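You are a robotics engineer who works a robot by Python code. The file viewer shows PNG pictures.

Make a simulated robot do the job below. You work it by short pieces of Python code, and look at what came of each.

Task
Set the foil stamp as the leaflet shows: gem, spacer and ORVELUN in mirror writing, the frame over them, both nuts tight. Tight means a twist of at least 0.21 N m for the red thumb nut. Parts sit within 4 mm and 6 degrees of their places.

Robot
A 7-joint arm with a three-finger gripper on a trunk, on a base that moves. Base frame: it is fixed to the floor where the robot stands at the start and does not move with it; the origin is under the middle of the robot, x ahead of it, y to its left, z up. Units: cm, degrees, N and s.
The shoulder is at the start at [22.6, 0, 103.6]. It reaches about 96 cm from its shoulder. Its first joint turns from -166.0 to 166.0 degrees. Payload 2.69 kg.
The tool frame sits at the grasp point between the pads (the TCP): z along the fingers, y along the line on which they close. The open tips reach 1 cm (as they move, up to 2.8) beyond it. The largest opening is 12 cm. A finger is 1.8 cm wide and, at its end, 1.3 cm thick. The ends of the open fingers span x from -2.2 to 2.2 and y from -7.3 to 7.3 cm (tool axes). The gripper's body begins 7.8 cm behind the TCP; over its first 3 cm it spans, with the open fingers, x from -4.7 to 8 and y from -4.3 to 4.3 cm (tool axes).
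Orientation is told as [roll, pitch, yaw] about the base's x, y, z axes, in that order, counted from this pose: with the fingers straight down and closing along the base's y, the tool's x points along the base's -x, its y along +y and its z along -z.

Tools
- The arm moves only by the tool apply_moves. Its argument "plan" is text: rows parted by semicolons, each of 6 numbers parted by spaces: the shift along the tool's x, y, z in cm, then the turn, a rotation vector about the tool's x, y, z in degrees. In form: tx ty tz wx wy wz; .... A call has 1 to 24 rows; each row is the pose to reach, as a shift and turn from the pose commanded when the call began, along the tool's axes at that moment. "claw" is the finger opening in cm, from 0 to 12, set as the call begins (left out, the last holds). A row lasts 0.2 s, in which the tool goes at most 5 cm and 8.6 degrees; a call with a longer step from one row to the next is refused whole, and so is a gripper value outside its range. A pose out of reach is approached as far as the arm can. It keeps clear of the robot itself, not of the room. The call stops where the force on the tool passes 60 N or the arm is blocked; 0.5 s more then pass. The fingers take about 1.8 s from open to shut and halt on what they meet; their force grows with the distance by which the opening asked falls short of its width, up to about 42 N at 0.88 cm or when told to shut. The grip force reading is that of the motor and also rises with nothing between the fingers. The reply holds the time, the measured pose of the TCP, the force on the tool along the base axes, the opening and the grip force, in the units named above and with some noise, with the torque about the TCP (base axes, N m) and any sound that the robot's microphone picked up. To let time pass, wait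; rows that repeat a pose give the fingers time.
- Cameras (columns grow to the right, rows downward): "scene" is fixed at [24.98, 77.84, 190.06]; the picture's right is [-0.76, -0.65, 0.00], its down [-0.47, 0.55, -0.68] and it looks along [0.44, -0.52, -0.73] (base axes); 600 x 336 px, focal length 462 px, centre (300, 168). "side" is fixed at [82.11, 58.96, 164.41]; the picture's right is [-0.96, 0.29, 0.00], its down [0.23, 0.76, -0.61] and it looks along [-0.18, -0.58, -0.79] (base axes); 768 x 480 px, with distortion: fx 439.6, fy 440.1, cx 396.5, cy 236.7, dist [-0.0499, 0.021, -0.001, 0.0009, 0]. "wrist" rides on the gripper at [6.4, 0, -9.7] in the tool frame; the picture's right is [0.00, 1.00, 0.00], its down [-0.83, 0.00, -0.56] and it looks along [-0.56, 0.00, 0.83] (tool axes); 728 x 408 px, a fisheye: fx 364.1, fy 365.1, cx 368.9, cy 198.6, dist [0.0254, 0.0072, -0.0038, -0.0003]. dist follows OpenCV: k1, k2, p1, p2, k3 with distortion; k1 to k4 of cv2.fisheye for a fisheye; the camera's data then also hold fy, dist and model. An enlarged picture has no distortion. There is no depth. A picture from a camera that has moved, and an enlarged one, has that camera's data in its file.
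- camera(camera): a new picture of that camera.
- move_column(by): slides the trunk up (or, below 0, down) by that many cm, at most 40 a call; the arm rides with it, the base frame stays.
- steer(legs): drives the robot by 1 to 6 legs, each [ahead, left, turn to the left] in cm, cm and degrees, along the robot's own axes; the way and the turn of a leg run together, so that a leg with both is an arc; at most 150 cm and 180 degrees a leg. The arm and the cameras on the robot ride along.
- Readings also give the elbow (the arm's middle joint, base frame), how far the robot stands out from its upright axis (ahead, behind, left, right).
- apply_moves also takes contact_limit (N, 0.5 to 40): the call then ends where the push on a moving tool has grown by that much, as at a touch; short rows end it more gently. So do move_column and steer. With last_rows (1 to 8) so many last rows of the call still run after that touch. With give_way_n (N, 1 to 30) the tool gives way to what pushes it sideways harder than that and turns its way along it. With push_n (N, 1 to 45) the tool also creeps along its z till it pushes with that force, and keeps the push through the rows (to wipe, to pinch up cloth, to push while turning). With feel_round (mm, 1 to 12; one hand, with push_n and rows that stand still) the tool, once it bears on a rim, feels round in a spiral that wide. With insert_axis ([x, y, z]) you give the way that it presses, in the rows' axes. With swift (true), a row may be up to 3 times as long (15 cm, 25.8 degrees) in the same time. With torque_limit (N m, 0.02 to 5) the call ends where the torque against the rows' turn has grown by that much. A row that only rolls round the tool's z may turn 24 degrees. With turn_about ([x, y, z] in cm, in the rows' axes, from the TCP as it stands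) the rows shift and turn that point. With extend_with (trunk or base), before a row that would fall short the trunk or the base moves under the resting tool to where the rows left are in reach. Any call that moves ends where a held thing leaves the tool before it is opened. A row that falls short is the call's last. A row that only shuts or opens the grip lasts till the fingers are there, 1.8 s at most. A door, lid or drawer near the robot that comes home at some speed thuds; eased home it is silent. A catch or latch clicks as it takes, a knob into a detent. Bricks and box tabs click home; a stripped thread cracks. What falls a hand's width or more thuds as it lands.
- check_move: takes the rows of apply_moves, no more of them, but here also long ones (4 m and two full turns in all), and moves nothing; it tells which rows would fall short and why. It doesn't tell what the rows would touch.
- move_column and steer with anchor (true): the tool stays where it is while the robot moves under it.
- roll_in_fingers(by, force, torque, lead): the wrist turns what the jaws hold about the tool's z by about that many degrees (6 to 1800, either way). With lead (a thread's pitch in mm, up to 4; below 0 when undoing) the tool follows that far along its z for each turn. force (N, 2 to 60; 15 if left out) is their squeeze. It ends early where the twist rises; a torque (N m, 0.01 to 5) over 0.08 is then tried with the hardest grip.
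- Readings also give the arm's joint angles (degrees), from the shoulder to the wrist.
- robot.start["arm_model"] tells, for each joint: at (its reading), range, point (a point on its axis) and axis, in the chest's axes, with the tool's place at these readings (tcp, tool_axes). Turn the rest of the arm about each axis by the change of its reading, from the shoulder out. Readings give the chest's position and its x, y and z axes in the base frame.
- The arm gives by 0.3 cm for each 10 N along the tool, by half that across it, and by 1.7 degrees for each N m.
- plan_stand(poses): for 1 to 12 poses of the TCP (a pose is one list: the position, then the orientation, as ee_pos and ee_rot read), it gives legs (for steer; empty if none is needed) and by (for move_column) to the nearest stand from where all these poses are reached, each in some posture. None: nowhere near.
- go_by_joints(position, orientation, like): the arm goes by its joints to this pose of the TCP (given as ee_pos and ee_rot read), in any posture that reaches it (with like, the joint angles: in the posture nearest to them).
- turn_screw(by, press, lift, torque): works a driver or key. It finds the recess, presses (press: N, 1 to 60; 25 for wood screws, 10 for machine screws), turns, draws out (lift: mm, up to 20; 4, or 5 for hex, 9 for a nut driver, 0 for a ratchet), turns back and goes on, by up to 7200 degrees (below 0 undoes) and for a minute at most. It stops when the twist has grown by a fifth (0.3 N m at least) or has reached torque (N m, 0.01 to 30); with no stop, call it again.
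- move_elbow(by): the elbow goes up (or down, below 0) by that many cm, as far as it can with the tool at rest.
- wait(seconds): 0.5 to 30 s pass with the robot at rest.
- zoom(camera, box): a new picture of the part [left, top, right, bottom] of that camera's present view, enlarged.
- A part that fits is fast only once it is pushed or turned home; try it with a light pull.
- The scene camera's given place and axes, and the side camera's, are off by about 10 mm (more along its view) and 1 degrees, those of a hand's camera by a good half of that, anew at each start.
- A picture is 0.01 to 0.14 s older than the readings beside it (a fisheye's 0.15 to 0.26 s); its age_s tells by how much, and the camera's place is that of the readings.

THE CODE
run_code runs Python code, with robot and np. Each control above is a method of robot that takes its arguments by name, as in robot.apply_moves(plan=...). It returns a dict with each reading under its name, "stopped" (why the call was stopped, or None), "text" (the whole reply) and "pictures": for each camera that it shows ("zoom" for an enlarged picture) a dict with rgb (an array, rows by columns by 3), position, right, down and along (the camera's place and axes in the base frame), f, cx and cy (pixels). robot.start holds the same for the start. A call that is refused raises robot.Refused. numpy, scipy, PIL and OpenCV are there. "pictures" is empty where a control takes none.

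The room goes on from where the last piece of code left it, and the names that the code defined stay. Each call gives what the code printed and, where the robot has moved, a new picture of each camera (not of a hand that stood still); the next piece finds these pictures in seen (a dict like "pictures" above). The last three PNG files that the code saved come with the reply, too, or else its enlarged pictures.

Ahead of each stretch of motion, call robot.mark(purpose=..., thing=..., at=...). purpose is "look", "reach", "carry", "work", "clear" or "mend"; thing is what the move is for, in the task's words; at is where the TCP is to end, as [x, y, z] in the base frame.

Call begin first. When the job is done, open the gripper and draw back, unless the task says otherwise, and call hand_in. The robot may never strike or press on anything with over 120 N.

Request:
begin()

```text
The code runs in /workdir/runs/start0.
t: 0.0
ee_pos: [34.31, -29.34, 108.97]
ee_rot: [0.0, 0.1, -0.1]
contact_force: [-0.5, 0.4, -0.3]
moment: [-0.01, 0.01, 0.0]
finger_gap: 11.99
finger_force: 0.1
joint angles: [4.8, 106.7, 50.1, 118.7, 53.4, 113.6, 42.4]
elbow: [55.95, -5.31, 116.04]
trunk travel left (down, up): [-61.3, 0.0]
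robot x, y, heading: [-0.05, 0.31, -0.3]
stands out: [63.4, 30.6, 30.6, 37.5]
chest position: [12.71, 0.02, 103.61]
chest axes: [[1.0, 0.0, 0.0], [0.0, 1.0, 0.0], [0.0, 0.0, 1.0]]
at 0 s; pictures: scene, wrist, side
```

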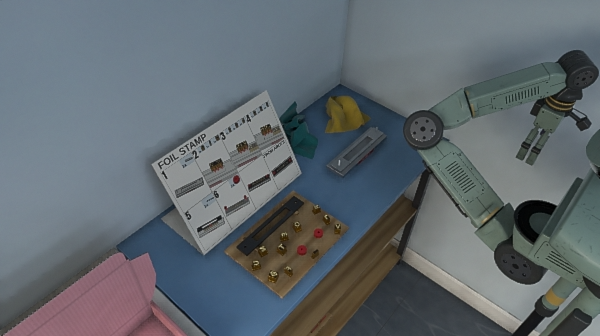

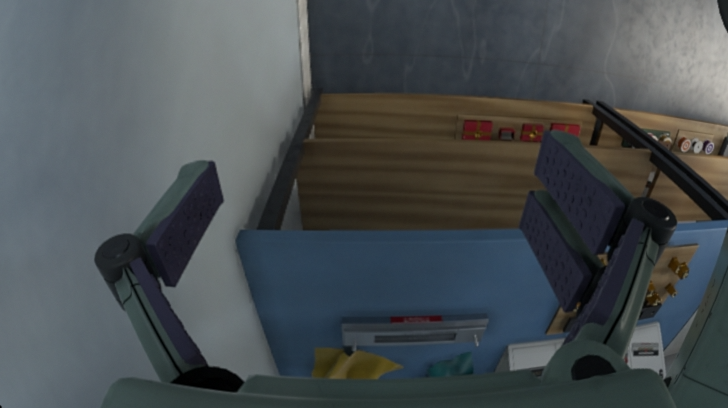

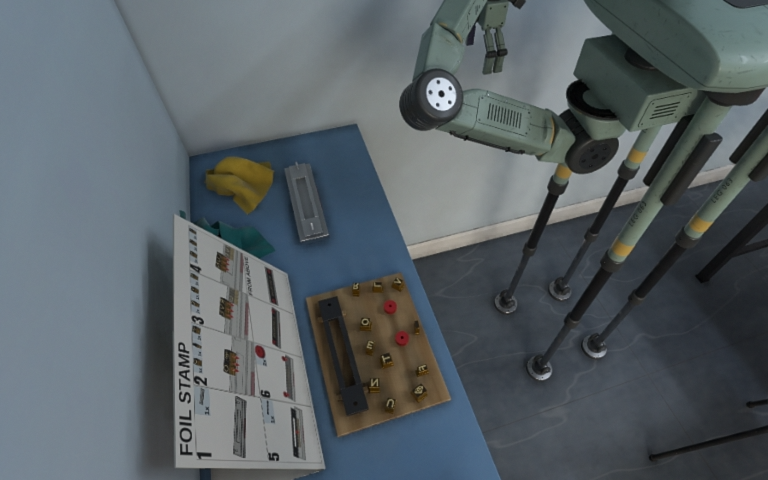

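```python
from PIL import Image
def save(p,name):
    Image.fromarray(p['rgb']).save(name)
def Z(cam,box,name):
    r=robot.zoom(camera=cam,box=box); p=r['pictures']['zoom']; save(p,name); return p
z1=Z('scene',[145,85,310,260],'z1.png')
z2=Z('side',[295,260,465,445],'z2.png')
z3=Z('side',[260,150,360,250],'z3.png')
print({k:(v if k!='rgb' else v.shape) for k,v in z1.items()})
print(robot.start.keys()); print(robot.start['arm_model'])
```

```text
{'position': array([ 24.98,  77.84, 190.06]), 'right': array([-0.76  , -0.6499,  0.    ]), 'down': array([-0.4742,  0.5546, -0.6838]), 'along': array([ 0.4444, -0.5197, -0.7297]), 'f': 886.2, 'cx': 439.2, 'cy': 159.4, 'age_s': 0.034, 'rgb': (336, 600, 3)}
dict_keys(['stopped', 'text', 't', 'ee_pos', 'ee_rot', 'contact_force', 'moment', 'finger_gap', 'finger_force', 'joint angles', 'elbow', 'trunk travel left (down, up)', 'robot x, y, heading', 'stands out', 'chest position', 'chest axes', 'pictures', 'arm_model'])
{'at': [4.83, 106.7, 50.09, 118.67, 53.36, 113.63, 42.45], 'range': [[-164.0, 164.0], [-66.0, 124.0], [-147.0, 147.0], [2.0, 147.0], [-164.0, 164.0], [-115.0, 115.0], [-172.0, 172.0]], 'point': [[10.0, 0.0, 10.0], [10.0, 0.0, 0.0], [20.31, -0.87, 3.1], [43.48, -5.55, 12.51], [38.23, -14.19, 19.07], [21.69, -29.32, 28.89], [21.69, -29.33, 21.89]], 'axis': [[0.0, 0.0, -1.0], [-0.0843, -0.9964, 0.0], [0.9544, -0.0807, 0.2874], [0.1656, -0.6579, -0.7347], [-0.6758, -0.6183, 0.4013], [0.6751, -0.7377, 0.0004], [-0.0001, -0.0007, -1.0]], 'slides': [False, False, False, False, False, False, False], 'tcp': [21.69, -29.34, 5.35], 'tool_axes': [[-1.0, -0.0003, 0.0001], [-0.0003, 1.0, -0.0007], [-0.0001, -0.0007, -1.0]]}
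at 0 s; pictures: z1.png, z2.png, z3.png
```

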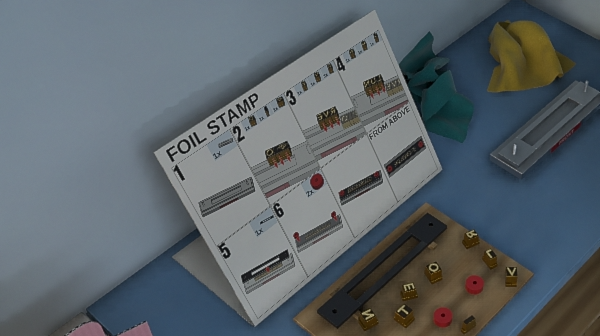

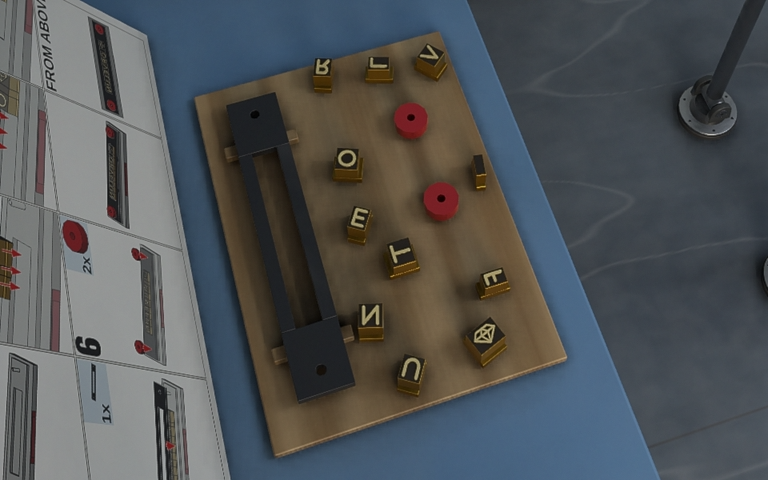

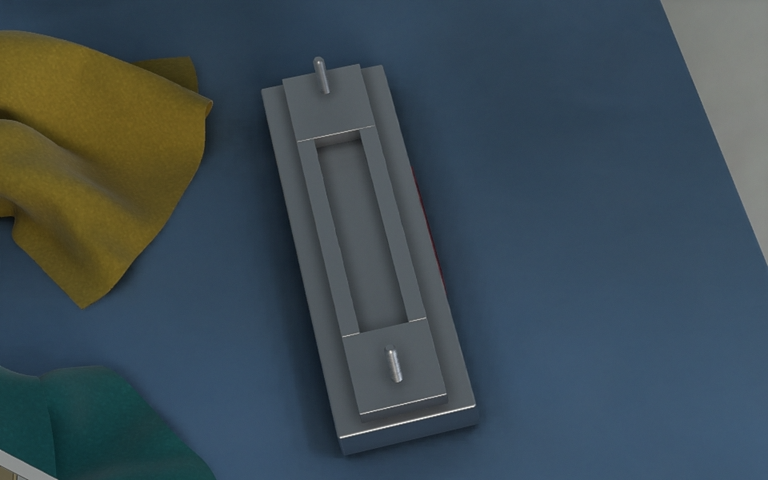

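```python
a=Z('scene',[185,115,285,171],'z1.png')
b=Z('scene',[215,145,305,200],'z2.png')
c=Z('scene',[165,180,265,245],'z3.png')
```

```text
at 0 s; pictures: z1.png, z2.png, z3.png
```

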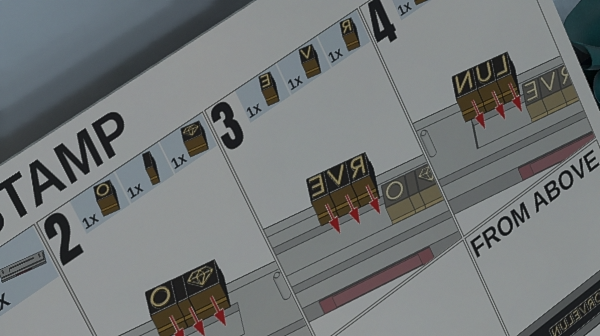

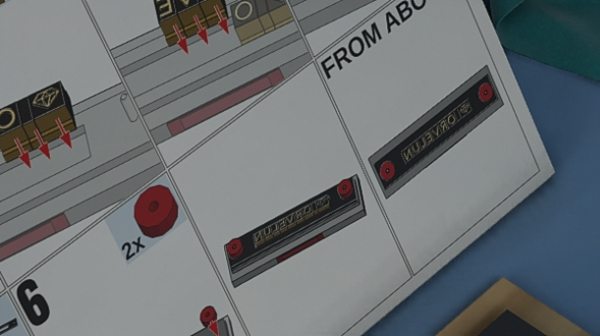

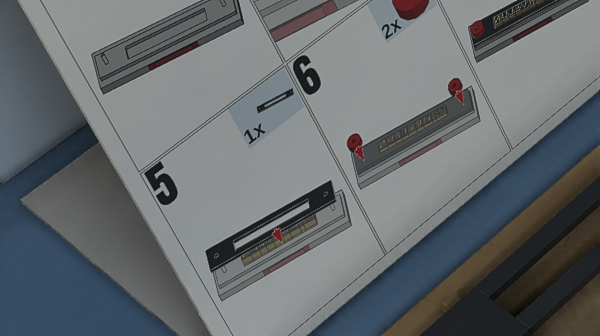

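```python
import cv2
def up(name,s=2):
    im=Image.open(name); im=im.resize((im.width*s,im.height*s),Image.LANCZOS); im.save(name)
a=Z('scene',[198,152,243,178],'z1.png')
b=Z('scene',[264,152,300,180],'z2.png')
c=Z('side',[210,235,290,400],'z3.png')
up('z1.png');up('z2.png')
```

```text
at 0 s; pictures: z3.png, z1.png, z2.png
```

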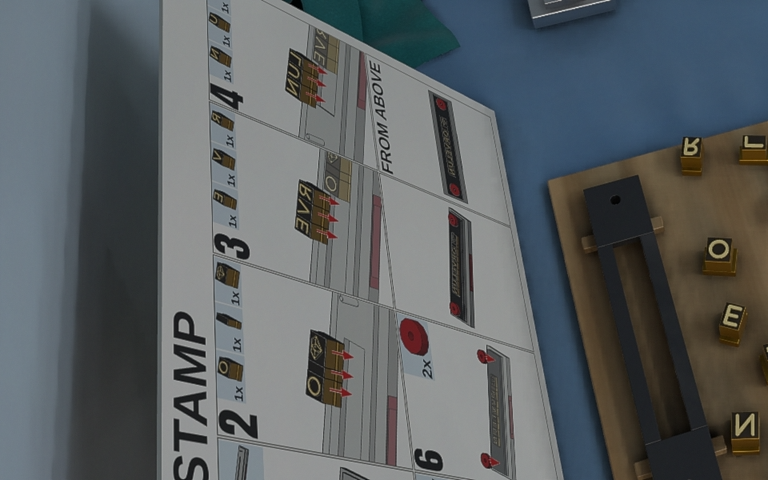

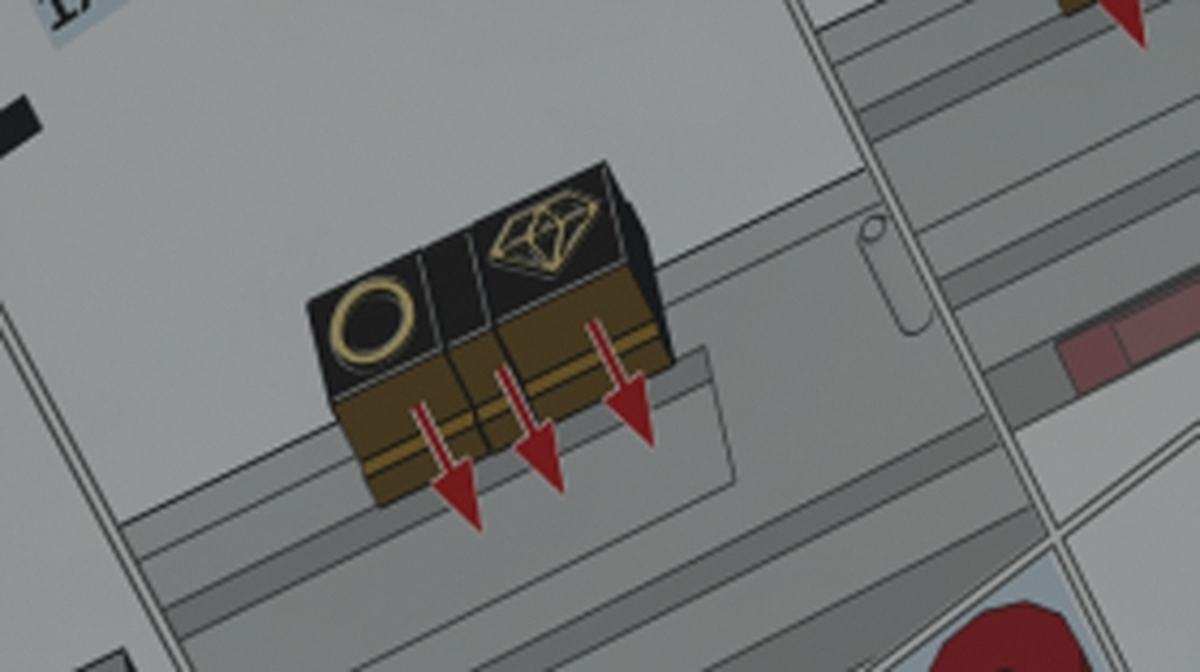

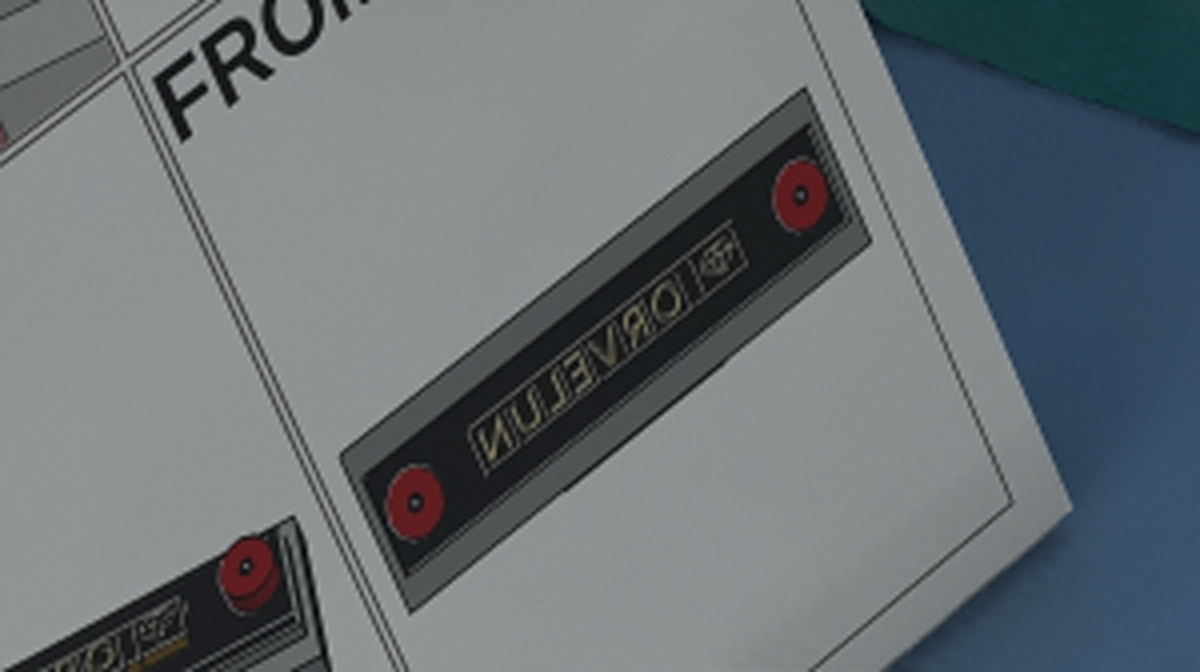

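```python
s1=Z('side',[340,270,430,326],'z1.png')
s2=Z('side',[345,312,435,368],'z2.png')
s3=Z('side',[355,360,445,416],'z3.png')
```

```text
at 0 s; pictures: z1.png, z2.png, z3.png
```

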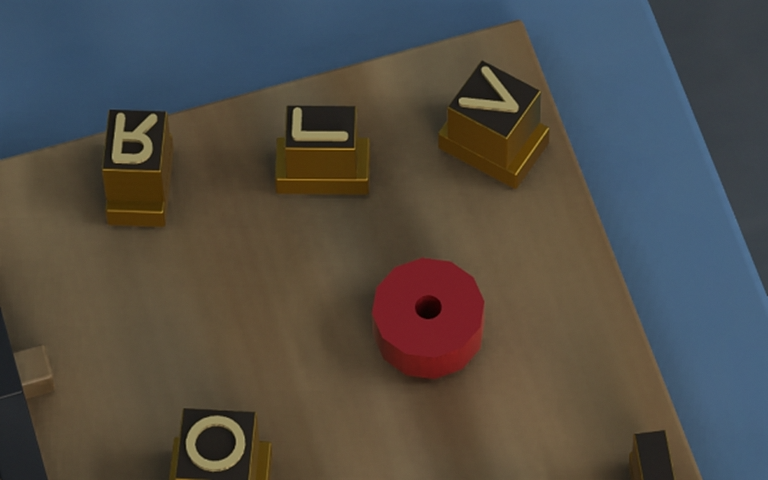

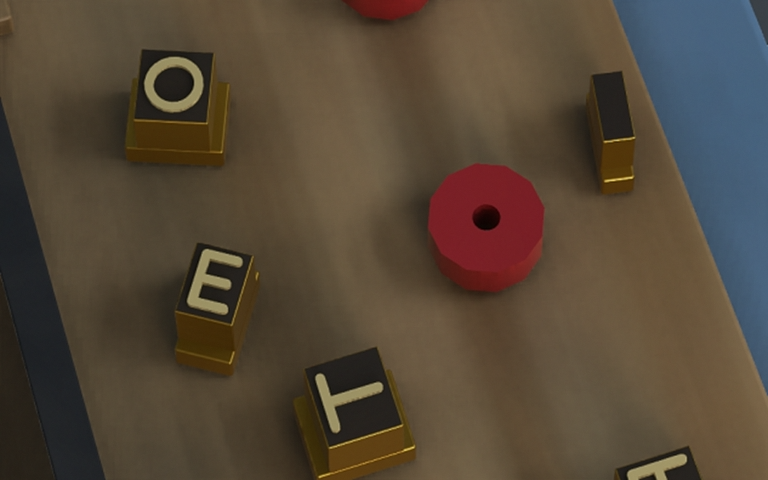

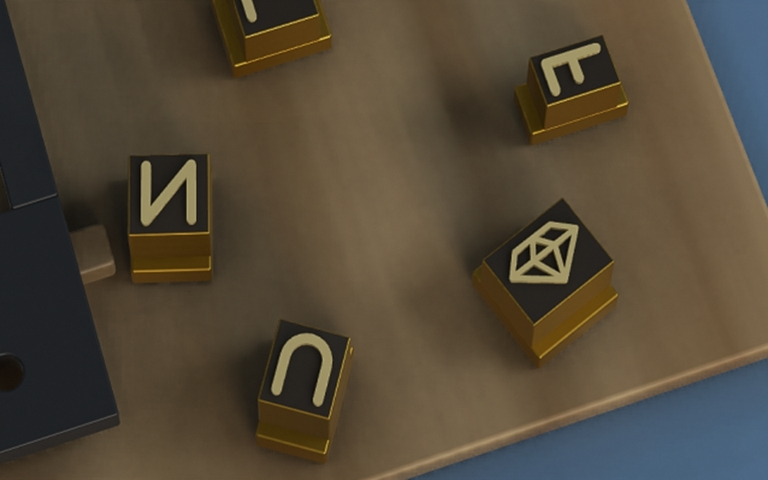

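```python
c1=Z('scene',[285,195,355,245],'z1.png')
c2=Z('scene',[240,235,330,295],'z2.png')
c3=Z('scene',[320,122,395,180],'z3.png')
for n in ['z1.png','z2.png','z3.png']: up(n)
for k,p in robot.start['pictures'].items(): print(k,{a:(v if a!='rgb' else v.shape) for a,v in p.items()})
for p in [s1,s2,s3,c1,c2,c3]: print({a:(v if a!='rgb' else v.shape) for a,v in p.items()})
```

```text
scene {'position': array([ 24.98,  77.84, 190.06]), 'right': array([-0.76  , -0.6499,  0.    ]), 'down': array([-0.4742,  0.5546, -0.6838]), 'along': array([ 0.4444, -0.5197, -0.7297]), 'f': 461.6, 'cx': 300.0, 'cy': 168.0, 'age_s': 0.034, 'rgb': (336, 600, 3)}
wrist {'position': array([ 28.  , -29.29, 118.66]), 'right': array([-6.2e-03,  1.0e+00, -8.0e-04]), 'down': array([0.8321, 0.0056, 0.5545]), 'along': array([ 0.5545,  0.0027, -0.8322]), 'f': 364.1, 'cx': 368.9, 'cy': 198.6, 'fy': 365.1, 'dist': array([ 0.0254,  0.0072, -0.0038, -0.0003]), 'model': 'fisheye', 'age_s': 0.185, 'rgb': (408, 728, 3)}
side {'position': array([ 82.11,  58.96, 164.41]), 'right': array([-0.9575,  0.2885,  0.    ]), 'down': array([ 0.2287,  0.7589, -0.6097]), 'along': array([-0.1759, -0.5838, -0.7926]), 'f': 439.6, 'cx': 396.5, 'cy': 236.7, 'fy': 440.1, 'dist': array([-0.0499,  0.021 , -0.001 ,  0.0009,  0.    ]), 'model': 'radial', 'age_s': 0.048, 'rgb': (480, 768, 3)}
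{'position': array([ 82.11,  58.96, 164.41]), 'right': array([-0.9575,  0.2885,  0.    ]), 'down': array([ 0.2287,  0.7589, -0.6097]), 'along': array([-0.1759, -0.5838, -0.7926]), 'f': 3739.0, 'cx': 482.2, 'cy': -282.2, 'age_s': 0.048, 'rgb': (480, 768, 3)}
{'position': array([ 82.11,  58.96, 164.41]), 'right': array([-0.9575,  0.2885,  0.    ]), 'down': array([ 0.2287,  0.7589, -0.6097]), 'along': array([-0.1759, -0.5838, -0.7926]), 'f': 3727.0, 'cx': 439.7, 'cy': -638.9, 'age_s': 0.048, 'rgb': (480, 768, 3)}
{'position': array([ 82.11,  58.96, 164.41]), 'right': array([-0.9575,  0.2885,  0.    ]), 'down': array([ 0.2287,  0.7589, -0.6097]), 'along': array([-0.1759, -0.5838, -0.7926]), 'f': 3693.4, 'cx': 354.7, 'cy': -1039.5, 'age_s': 0.048, 'rgb': (480, 768, 3)}
{'position': array([ 24.98,  77.84, 190.06]), 'right': array([-0.76  , -0.6499,  0.    ]), 'down': array([-0.4742,  0.5546, -0.6838]), 'along': array([ 0.4444, -0.5197, -0.7297]), 'f': 3101.8, 'cx': 165.6, 'cy': -181.4, 'age_s': 0.034, 'rgb': (336, 600, 3)}
{'position': array([ 24.98,  77.84, 190.06]), 'right': array([-0.76  , -0.6499,  0.    ]), 'down': array([-0.4742,  0.5546, -0.6838]), 'along': array([ 0.4444, -0.5197, -0.7297]), 'f': 2584.8, 'cx': 384.0, 'cy': -375.2, 'age_s': 0.034, 'rgb': (336, 600, 3)}
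{'position': array([ 24.98,  77.84, 190.06]), 'right': array([-0.76  , -0.6499,  0.    ]), 'down': array([-0.4742,  0.5546, -0.6838]), 'along': array([ 0.4444, -0.5197, -0.7297]), 'f': 2674.0, 'cx': -33.1, 'cy': 266.5, 'age_s': 0.034, 'rgb': (336, 600, 3)}
at 0 s; pictures: z1.png, z2.png, z3.png
```

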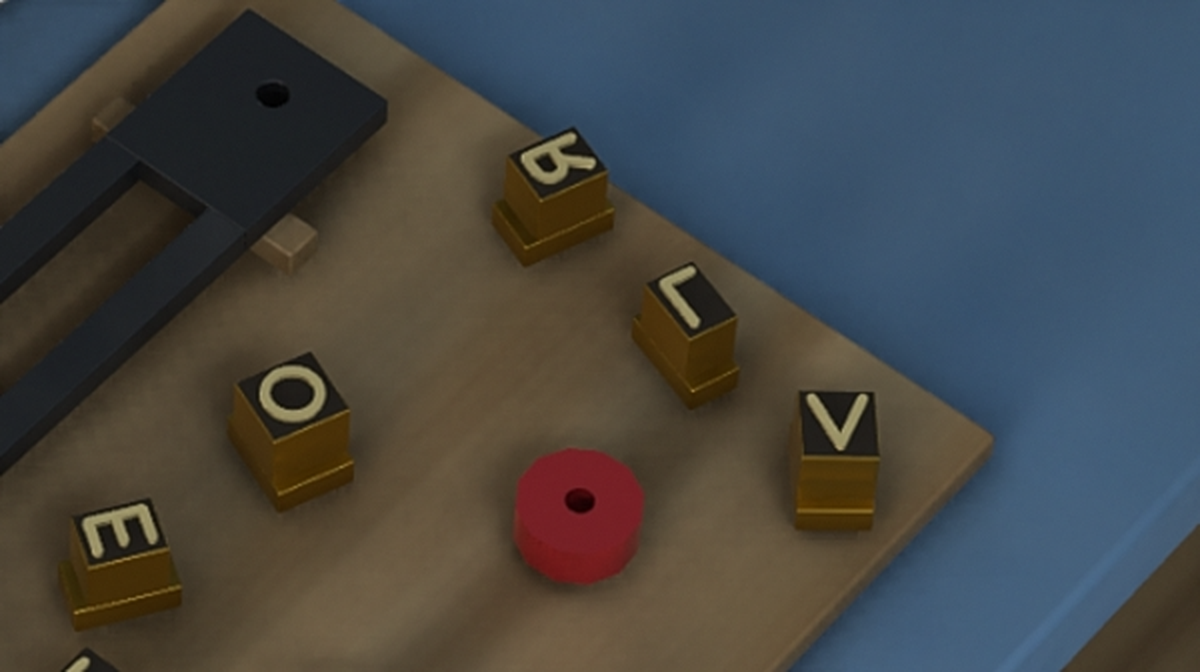

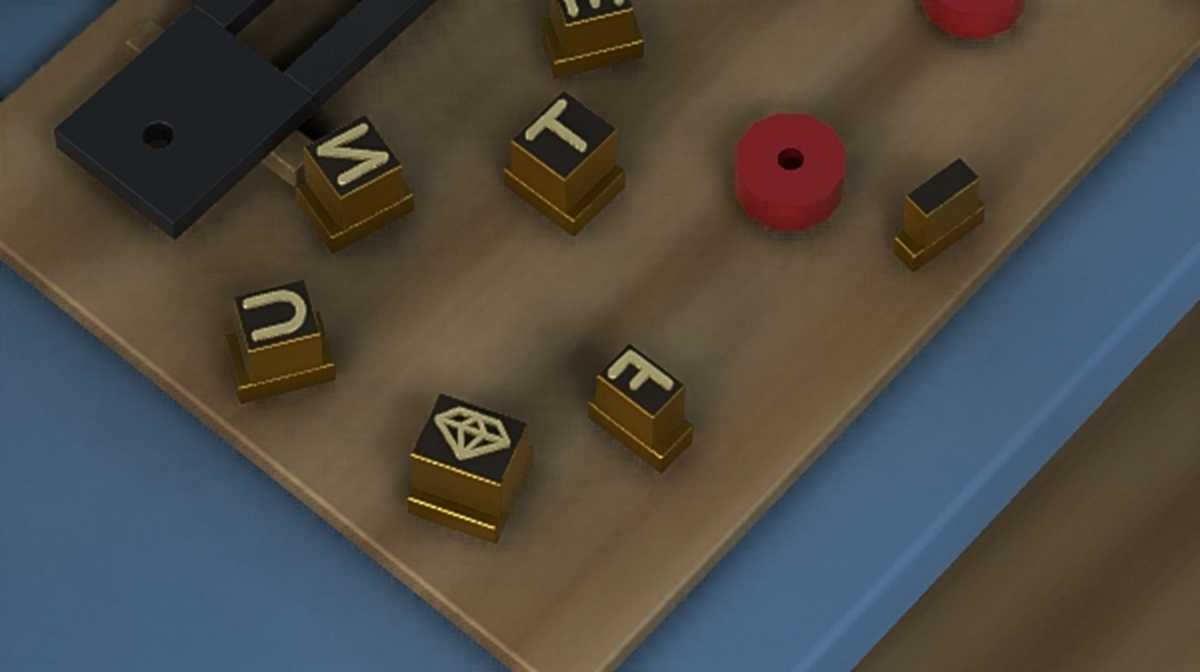

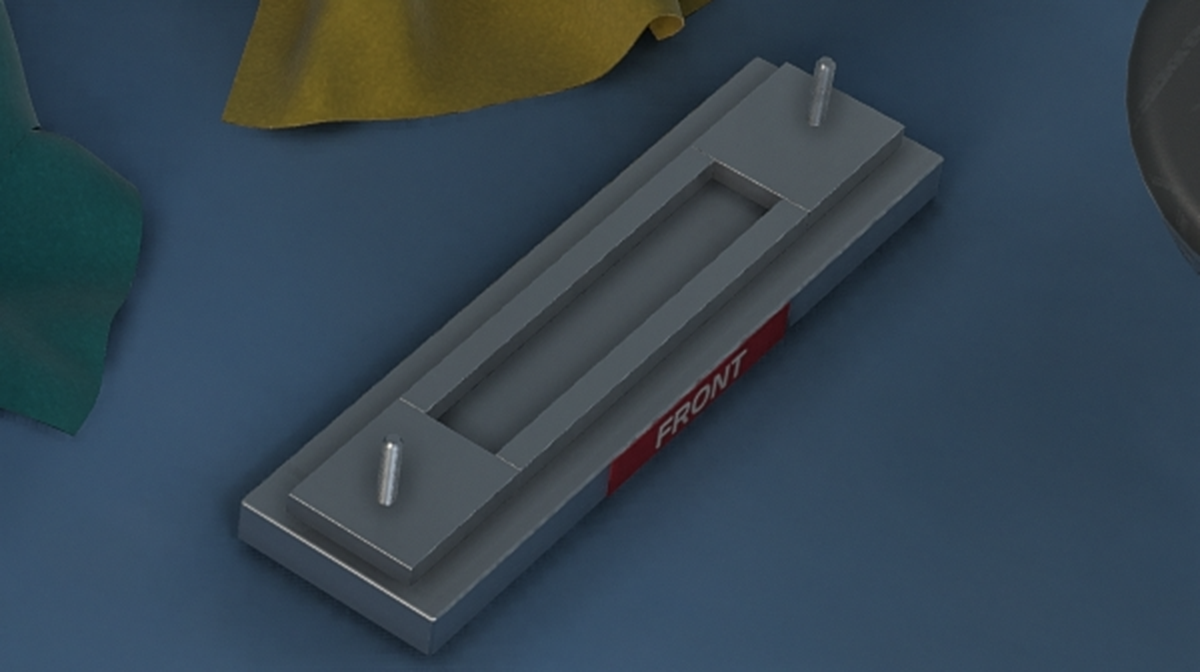

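```python
from scipy.spatial.transform import Rotation as Rot
from scipy.optimize import least_squares
np.set_printoptions(precision=3,suppress=True,linewidth=160)
def axes(p):
    M=np.array([p['right'],p['down'],p['along']],float).T
    u,s,vt=np.linalg.svd(M); return u@vt
def ncoord(p,uv):
    uv=np.asarray(uv,float).reshape(-1,2)
    K=np.array([[p['f'],0,p['cx']],[0,p.get('fy',p['f']),p['cy']],[0,0,1]])
    m=p.get('model')
    if m=='fisheye': n=cv2.fisheye.undistortPoints(uv.reshape(-1,1,2),K,np.array(p['dist'])).reshape(-1,2)
    elif m=='radial': n=cv2.undistortPoints(uv.reshape(-1,1,2),K,np.array(p['dist'])).reshape(-1,2)
    else: n=(uv-[p['cx'],p['cy']])/[K[0,0],K[1,1]]
    return n
def ray(p,uv):
    n=ncoord(p,uv)[0]; d=axes(p)@np.array([n[0],n[1],1]); return np.array(p['position'],float),d/np.linalg.norm(d)
def proj(p,X):
    X=np.asarray(X,float).reshape(-1,3); c=(X-p['position'])@axes(p)
    K=np.array([[p['f'],0,p['cx']],[0,p.get('fy',p['f']),p['cy']],[0,0,1]])
    m=p.get('model')
    if m=='fisheye': return cv2.fisheye.projectPoints(c.reshape(-1,1,3),np.zeros(3),np.zeros(3),K,np.array(p['dist']))[0].reshape(-1,2)
    if m=='radial': return cv2.projectPoints(c.reshape(-1,1,3),np.zeros(3),np.zeros(3),K,np.array(p['dist']))[0].reshape(-1,2)
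    return c[:,:2]/c[:,2:]*[K[0,0],K[1,1]]+[p['cx'],p['cy']]
def tri(obs):
    A=np.zeros((3,3));b=np.zeros(3);rs=[ray(p,uv) for p,uv in obs]
    for o,d in rs:
        M=np.eye(3)-np.outer(d,d);A+=M;b+=M@o
    X=np.linalg.solve(A,b); return X,[np.linalg.norm(np.cross(X-o,d)) for o,d in rs]
def onz(p,uv,z):
    o,d=ray(p,uv); return o+d*(z-o[2])/d[2]
H=lambda L:[(x/2,y/2) for x,y in L]
hs=z3
C={
'R':(s1,[(108,110),(166,111),(162,171),(103,169)],c1,H([(575,127),(609,168),(542,200),(509,156)])),
'L':(s1,[(286,106),(356,106),(356,149),(285,148)],c1,H([(695,262),(738,316),(690,338),(647,283)])),
'V':(s1,[(484,61),(541,91),(506,137),(448,108)],c1,H([(875,391),(879,457),(801,457),(799,391)])),
'O':(s2,[(141,49),(214,52),(209,123),(135,120)],c1,H([(311,352),(350,408),(274,441),(236,384)])),
'E':(s2,[(198,243),(254,256),(233,324),(176,311)],c1,H([(151,499),(167,551),(85,569),(71,515)])),
'S':(s2,[(591,74),(623,71),(635,138),(603,141)],c2,H([(960,158),(979,179),(924,217),(905,196)])),
'T':(s2,[(304,367),(377,348),(405,425),(331,446)],c2,H([(565,92),(616,131),(565,178),(512,139)])),
'N':(s3,[(130,155),(208,154),(209,233),(129,235)],c2,H([(366,116),(401,163),(339,199),(303,151)])),
'U':(s3,[(281,320),(350,336),(330,418),(259,401)],c2,H([(304,281),(320,332),(248,349),(234,297)])),
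'G':(s3,[(563,199),(614,262),(533,323),(482,260)],c2,H([(526,423),(501,483),(412,455),(439,394)])),
'F':(s3,[(528,58),(603,36),(620,81),(543,104)],c2,H([(629,344),(686,386),(654,418),(597,375)])),
'nut1':(s1,[(428,306)],c1,H([(580,500)])),
'nut2':(s2,[(486,217)],c2,H([(790,159)])),
'fh1':(z2,[(255,114)],c1,H([(272,95)])),
'fh2':(z2,[(321,370)],c2,H([(157,135)])),
'fc1':(z2,[(227,104),(276,92)],c1,H([(249,9),(387,101)])),
'fc2':(z2,[(354,383),(300,400)],c2,H([(174,223),(55,131)])),
'board':(s1,[(521,21)],c1,H([(993,436)])),
'hplate':(hs,[(283,79),(360,65),(446,395),(360,414)],c3,H([(785,63),(904,126),(412,570),(289,495)])),
'hbase':(hs,[(262,89),(382,66),(475,405),(339,437)],c3,H([(757,57),(943,157),(434,620),(242,502)])),
'hslot':(hs,[(315,138),(360,129),(409,322),(359,333)],c3,H([(716,161),(781,197),(496,454),(426,413)])),
'stud':(hs,[(319,60),(391,350)],c3,H([(826,62),(393,441)])),
'studb':(hs,[(325,91),(397,379)],c3,H([(816,122),(387,500)])),
}
P0={}
for k,(pa,A,pb,B) in C.items():
    R=[tri([(pa,a),(pb,b)]) for a,b in zip(A,B)]
    X=np.array([r[0] for r in R]);P0[k]=X
    print(k,X.mean(0),'z',X[:,2],'err',np.array([r[1][0] for r in R]), 'sides',np.linalg.norm(X-np.roll(X,-1,0),axis=1))
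```

```text
R [76.348  9.692 82.75 ] z [82.613 82.808 82.861 82.719] err [0.437 0.419 0.404 0.406] sides [1.51  1.776 1.513 1.768]
L [71.757 10.748 82.818] z [82.662 82.836 82.962 82.812] err [0.447 0.461 0.426 0.42 ] sides [1.805 1.308 1.809 1.308]
V [67.324 11.344 82.941] z [82.947 82.989 82.982 82.848] err [0.472 0.487 0.498 0.458] sides [1.731 1.635 1.779 1.619]
O [76.488 18.538 83.038] z [82.908 83.044 83.171 83.028] err [0.348 0.347 0.317 0.308] sides [1.783 1.897 1.786 1.889]
E [76.843 23.7   83.217] z [83.099 83.163 83.337 83.268] err [0.282 0.318 0.313 0.25 ] sides [1.38  1.787 1.397 1.77 ]
S [66.662 22.205 83.203] z [83.139 83.187 83.263 83.225] err [0.395 0.405 0.392 0.384] sides [0.77  1.781 0.76  1.79 ]
T [74.533 27.249 83.348] z [83.211 83.227 83.474 83.481] err [0.287 0.282 0.238 0.249] sides [1.715 1.991 1.724 2.04 ]
N [77.972 31.163 83.433] z [83.368 83.518 83.493 83.355] err [0.225 0.208 0.221 0.236] sides [1.737 1.749 1.756 1.775]
U [76.173 35.648 83.672] z [83.559 83.675 83.812 83.643] err [0.198 0.206 0.178 0.158] sides [1.538 1.768 1.576 1.735]
G [70.487 35.021 83.606] z [83.643 83.654 83.573 83.555] err [0.255 0.215 0.249 0.254] sides [1.698 2.218 1.715 2.221]
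F [68.556 31.137 83.405] z [83.376 83.412 83.457 83.376] err [0.291 0.278 0.295 0.298] sides [1.78  1.127 1.808 1.106]
nut1 [70.512 16.114 82.268] z [82.268] err [0.42] sides [0.]
nut2 [70.283 23.676 82.481] z [82.481] err [0.347] sides [0.]
fh1 [82.691 12.031 82.157] z [82.157] err [0.384] sides [0.]
fh2 [82.292 33.649 82.922] z [82.922] err [0.165] sides [0.]
fc1 [82.661 10.503 82.196] z [82.165 82.228] err [0.403 0.382] sides [4.128 4.128]
fc2 [82.22  35.191 82.939] z [82.763 83.115] err [0.145 0.166] sides [3.907 3.907]
board [65.53   7.916 80.604] z [80.604] err [0.541] sides [0.]
hplate [ 82.484 -20.006  81.557] z [81.478 81.447 81.609 81.696] err [0.91  0.879 0.582 0.581] sides [ 4.342 24.694  4.308 24.753]
hbase [ 82.499 -20.004  80.764] z [80.578 80.567 81.004 80.906] err [0.896 0.896 0.613 0.569] sides [ 6.848 25.804  6.855 25.779]
hslot [ 82.473 -20.017  81.59 ] z [81.479 81.701 81.677 81.502] err [0.835 0.834 0.632 0.634] sides [ 2.509 14.272  2.588 14.363]
stud [ 82.449 -20.05   83.913] z [83.781 84.044] err [0.856 0.558] sides [21.561 21.561]
studb [ 82.517 -20.18   81.427] z [81.239 81.614] err [0.901 0.596] sides [21.663 21.663]
at 0 s; pictures: none, as the robot has not moved
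```

```python
g1=Z('scene',[500,95,600,170],'z1.png'); up('z1.png')
g2=Z('side',[455,0,540,80],'z2.png')
w0=Z('wrist',[335,290,495,380],'z3.png'); up('z3.png')
print({a:(v if a!='rgb' else v.shape) for a,v in w0.items()})
for i in range(4):
    r=robot.camera(camera='wrist'); p=r['pictures']['wrist']; print(r.keys(), p['position'],p['right'],p['along'])
print(r['text'])
```

```text
{'position': array([ 28.  , -29.29, 118.66]), 'right': array([-0.006,  1.   , -0.001]), 'down': array([0.832, 0.006, 0.554]), 'along': array([ 0.554,  0.003, -0.832]), 'f': 1480.0, 'cx': 149.3, 'cy': -240.4, 'age_s': 0.185, 'rgb': (728, 728, 3)}
dict_keys(['stopped', 'text', 'taken', 'pictures']) [ 28.   -29.29 118.66] [-0.006  1.    -0.001] [ 0.554  0.003 -0.832]
dict_keys(['stopped', 'text', 'taken', 'pictures']) [ 28.   -29.29 118.66] [-0.006  1.    -0.001] [ 0.554  0.003 -0.832]
dict_keys(['stopped', 'text', 'taken', 'pictures']) [ 28.   -29.29 118.66] [-0.006  1.    -0.001] [ 0.554  0.003 -0.832]
dict_keys(['stopped', 'text', 'taken', 'pictures']) [ 28.   -29.29 118.66] [-0.006  1.    -0.001] [ 0.554  0.003 -0.832]
taken
at 0 s; pictures: z1.png, z2.png, z3.png
```

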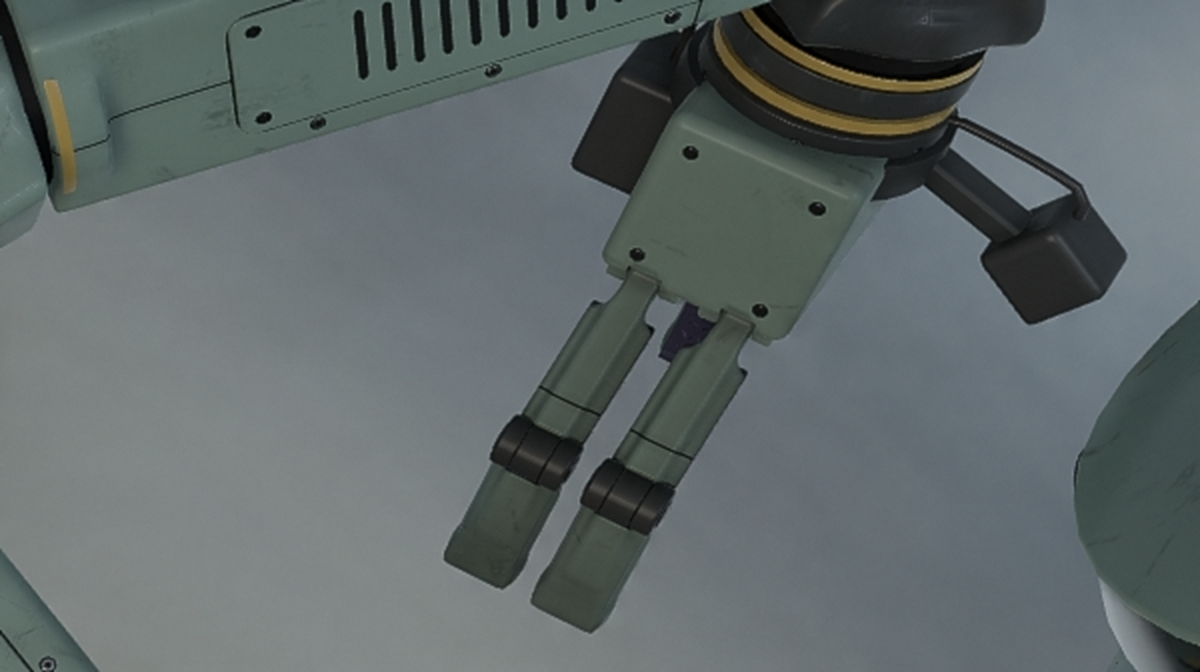

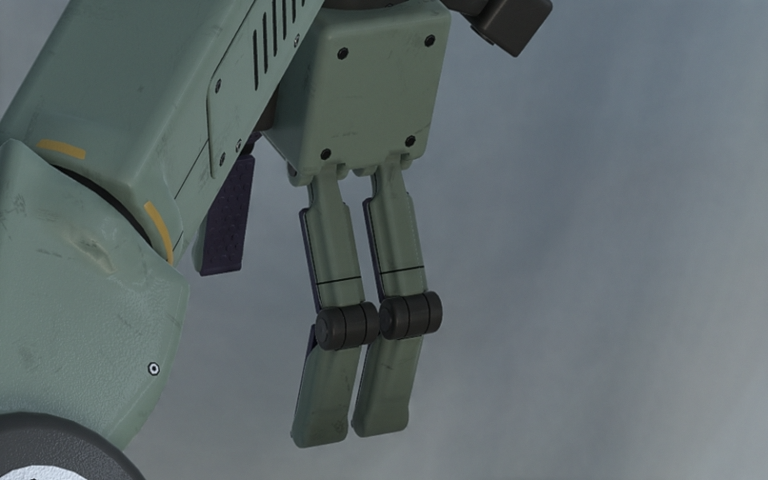

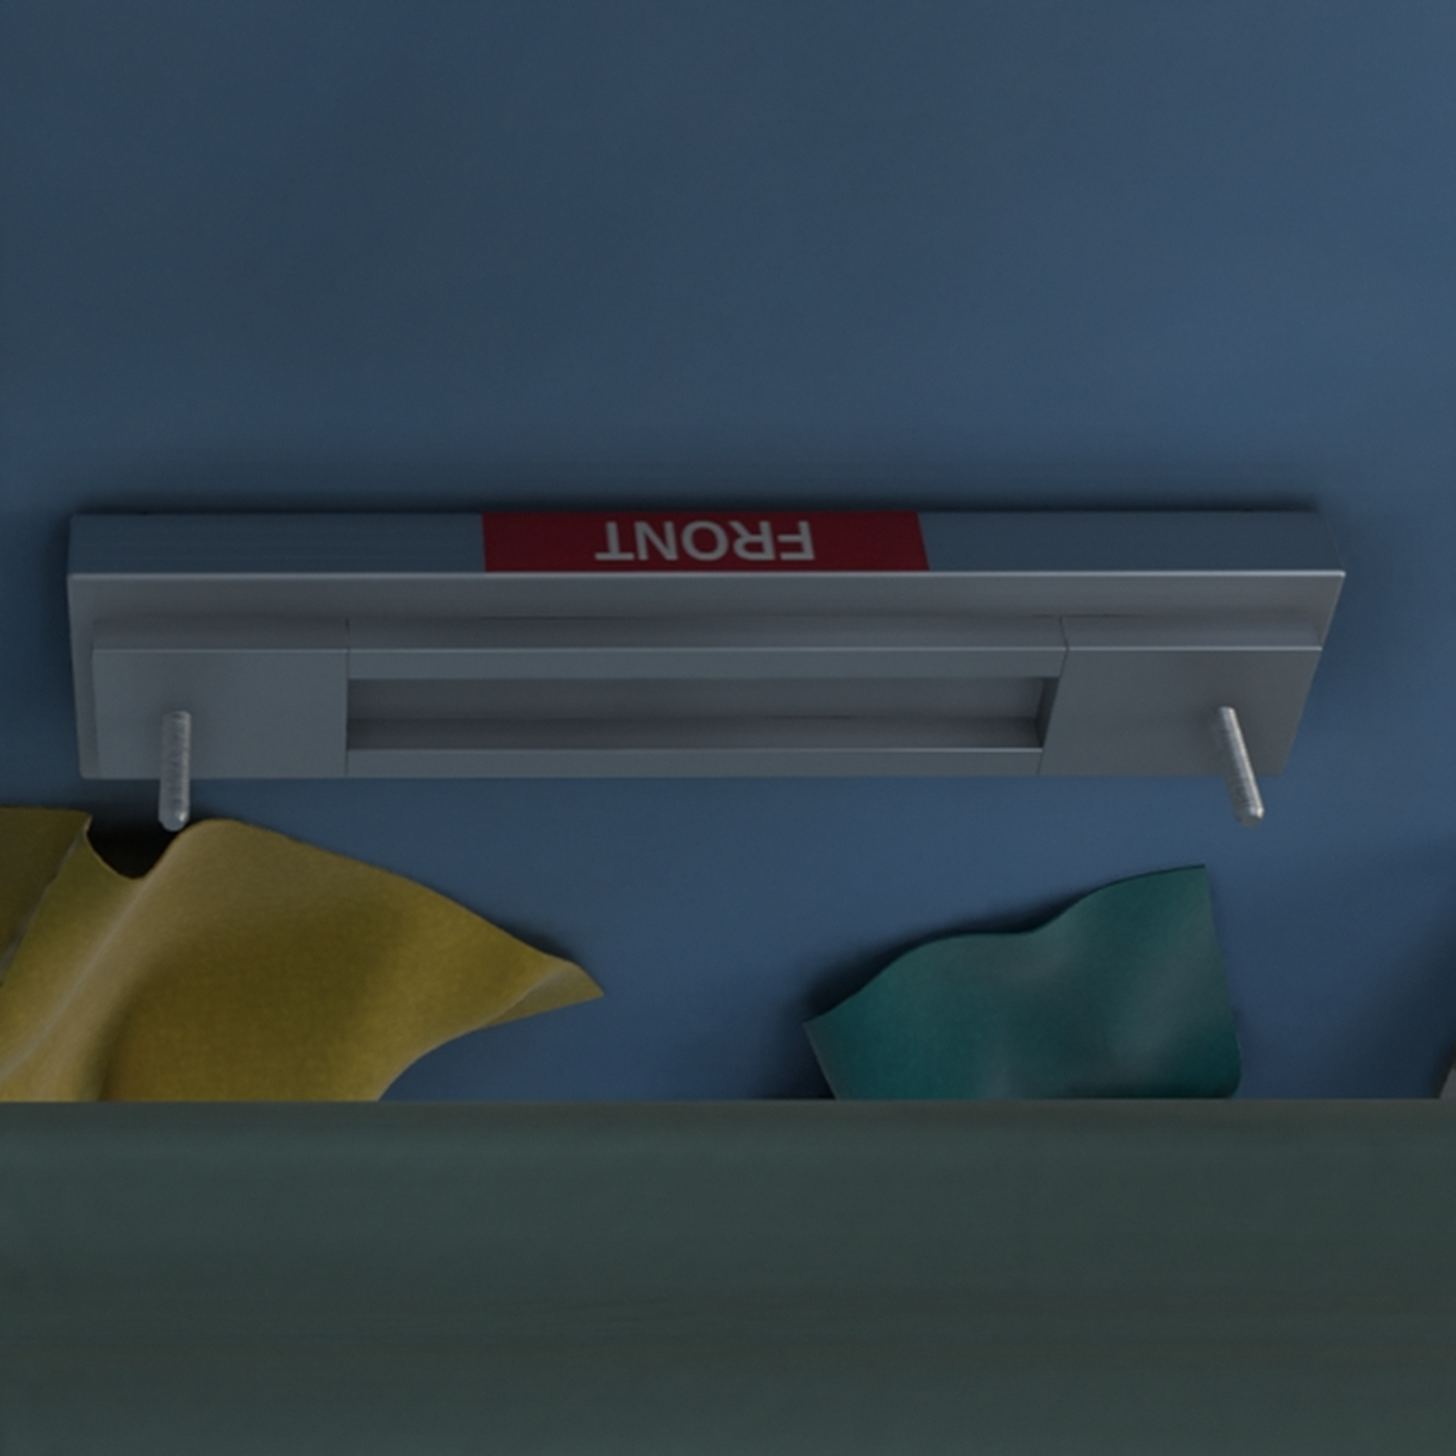

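```python
f1=Z('wrist',[120,150,260,295],'z1.png')
f2=Z('wrist',[495,120,665,320],'z2.png')
for p in (f1,f2): print({a:(v if a!='rgb' else v.shape) for a,v in p.items()})
S0=robot.start['pictures']
for nm,a,b in [('leaf top +y',(152,163),(175,467)),('leaf top -y',(267,91),(174,215)),('leaf bot +y',(204,255),(325,469)),('leaf bot -y',(301,174),(287,273))]:
    print(nm,tri([(S0['scene'],a),(S0['side'],b)]))
print({k:v for k,v in robot.start.items() if k not in('pictures','arm_model','text')})
```

```text
{'position': array([ 28.  , -29.29, 118.66]), 'right': array([-0.006,  1.   , -0.001]), 'down': array([0.832, 0.006, 0.554]), 'along': array([ 0.554,  0.003, -0.832]), 'f': 1416.9, 'cx': 1164.1, 'cy': 250.3, 'age_s': 0.185, 'rgb': (728, 728, 3)}
{'position': array([ 28.  , -29.29, 118.66]), 'right': array([-0.006,  1.   , -0.001]), 'down': array([0.832, 0.006, 0.554]), 'along': array([ 0.554,  0.003, -0.832]), 'f': 1015.3, 'cx': -365.0, 'cy': 281.1, 'age_s': 0.185, 'rgb': (728, 728, 3)}
leaf top +y (array([104.596,  41.86 , 107.142]), [np.float64(0.4355746431323252), np.float64(0.4355746431323043)])
leaf top -y (array([106.13 ,  -1.771, 103.844]), [np.float64(0.28344924594300763), np.float64(0.283449245942984)])
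leaf bot +y (array([89.914, 42.353, 81.394]), [np.float64(0.04727455094643124), np.float64(0.04727455094643635)])
leaf bot -y (array([90.338,  0.359, 79.905]), [np.float64(0.6867127606634478), np.float64(0.6867127606634698)])
{'stopped': None, 't': 0.0, 'ee_pos': [34.31, -29.34, 108.97], 'ee_rot': [0.0, 0.1, -0.1], 'contact_force': [-0.5, 0.4, -0.3], 'moment': [-0.01, 0.01, 0.0], 'finger_gap': 11.99, 'finger_force': 0.1, 'joint angles': [4.8, 106.7, 50.1, 118.7, 53.4, 113.6, 42.4], 'elbow': [55.95, -5.31, 116.04], 'trunk travel left (down, up)': [-61.3, 0.0], 'robot x, y, heading': [-0.05, 0.31, -0.3], 'stands out': [63.4, 30.6, 30.6, 37.5], 'chest position': [12.71, 0.02, 103.61], 'chest axes': [[1.0, 0.0, 0.0], [0.0, 1.0, 0.0], [0.0, 0.0, 1.0]]}
at 0 s; pictures: z1.png, z2.png
```

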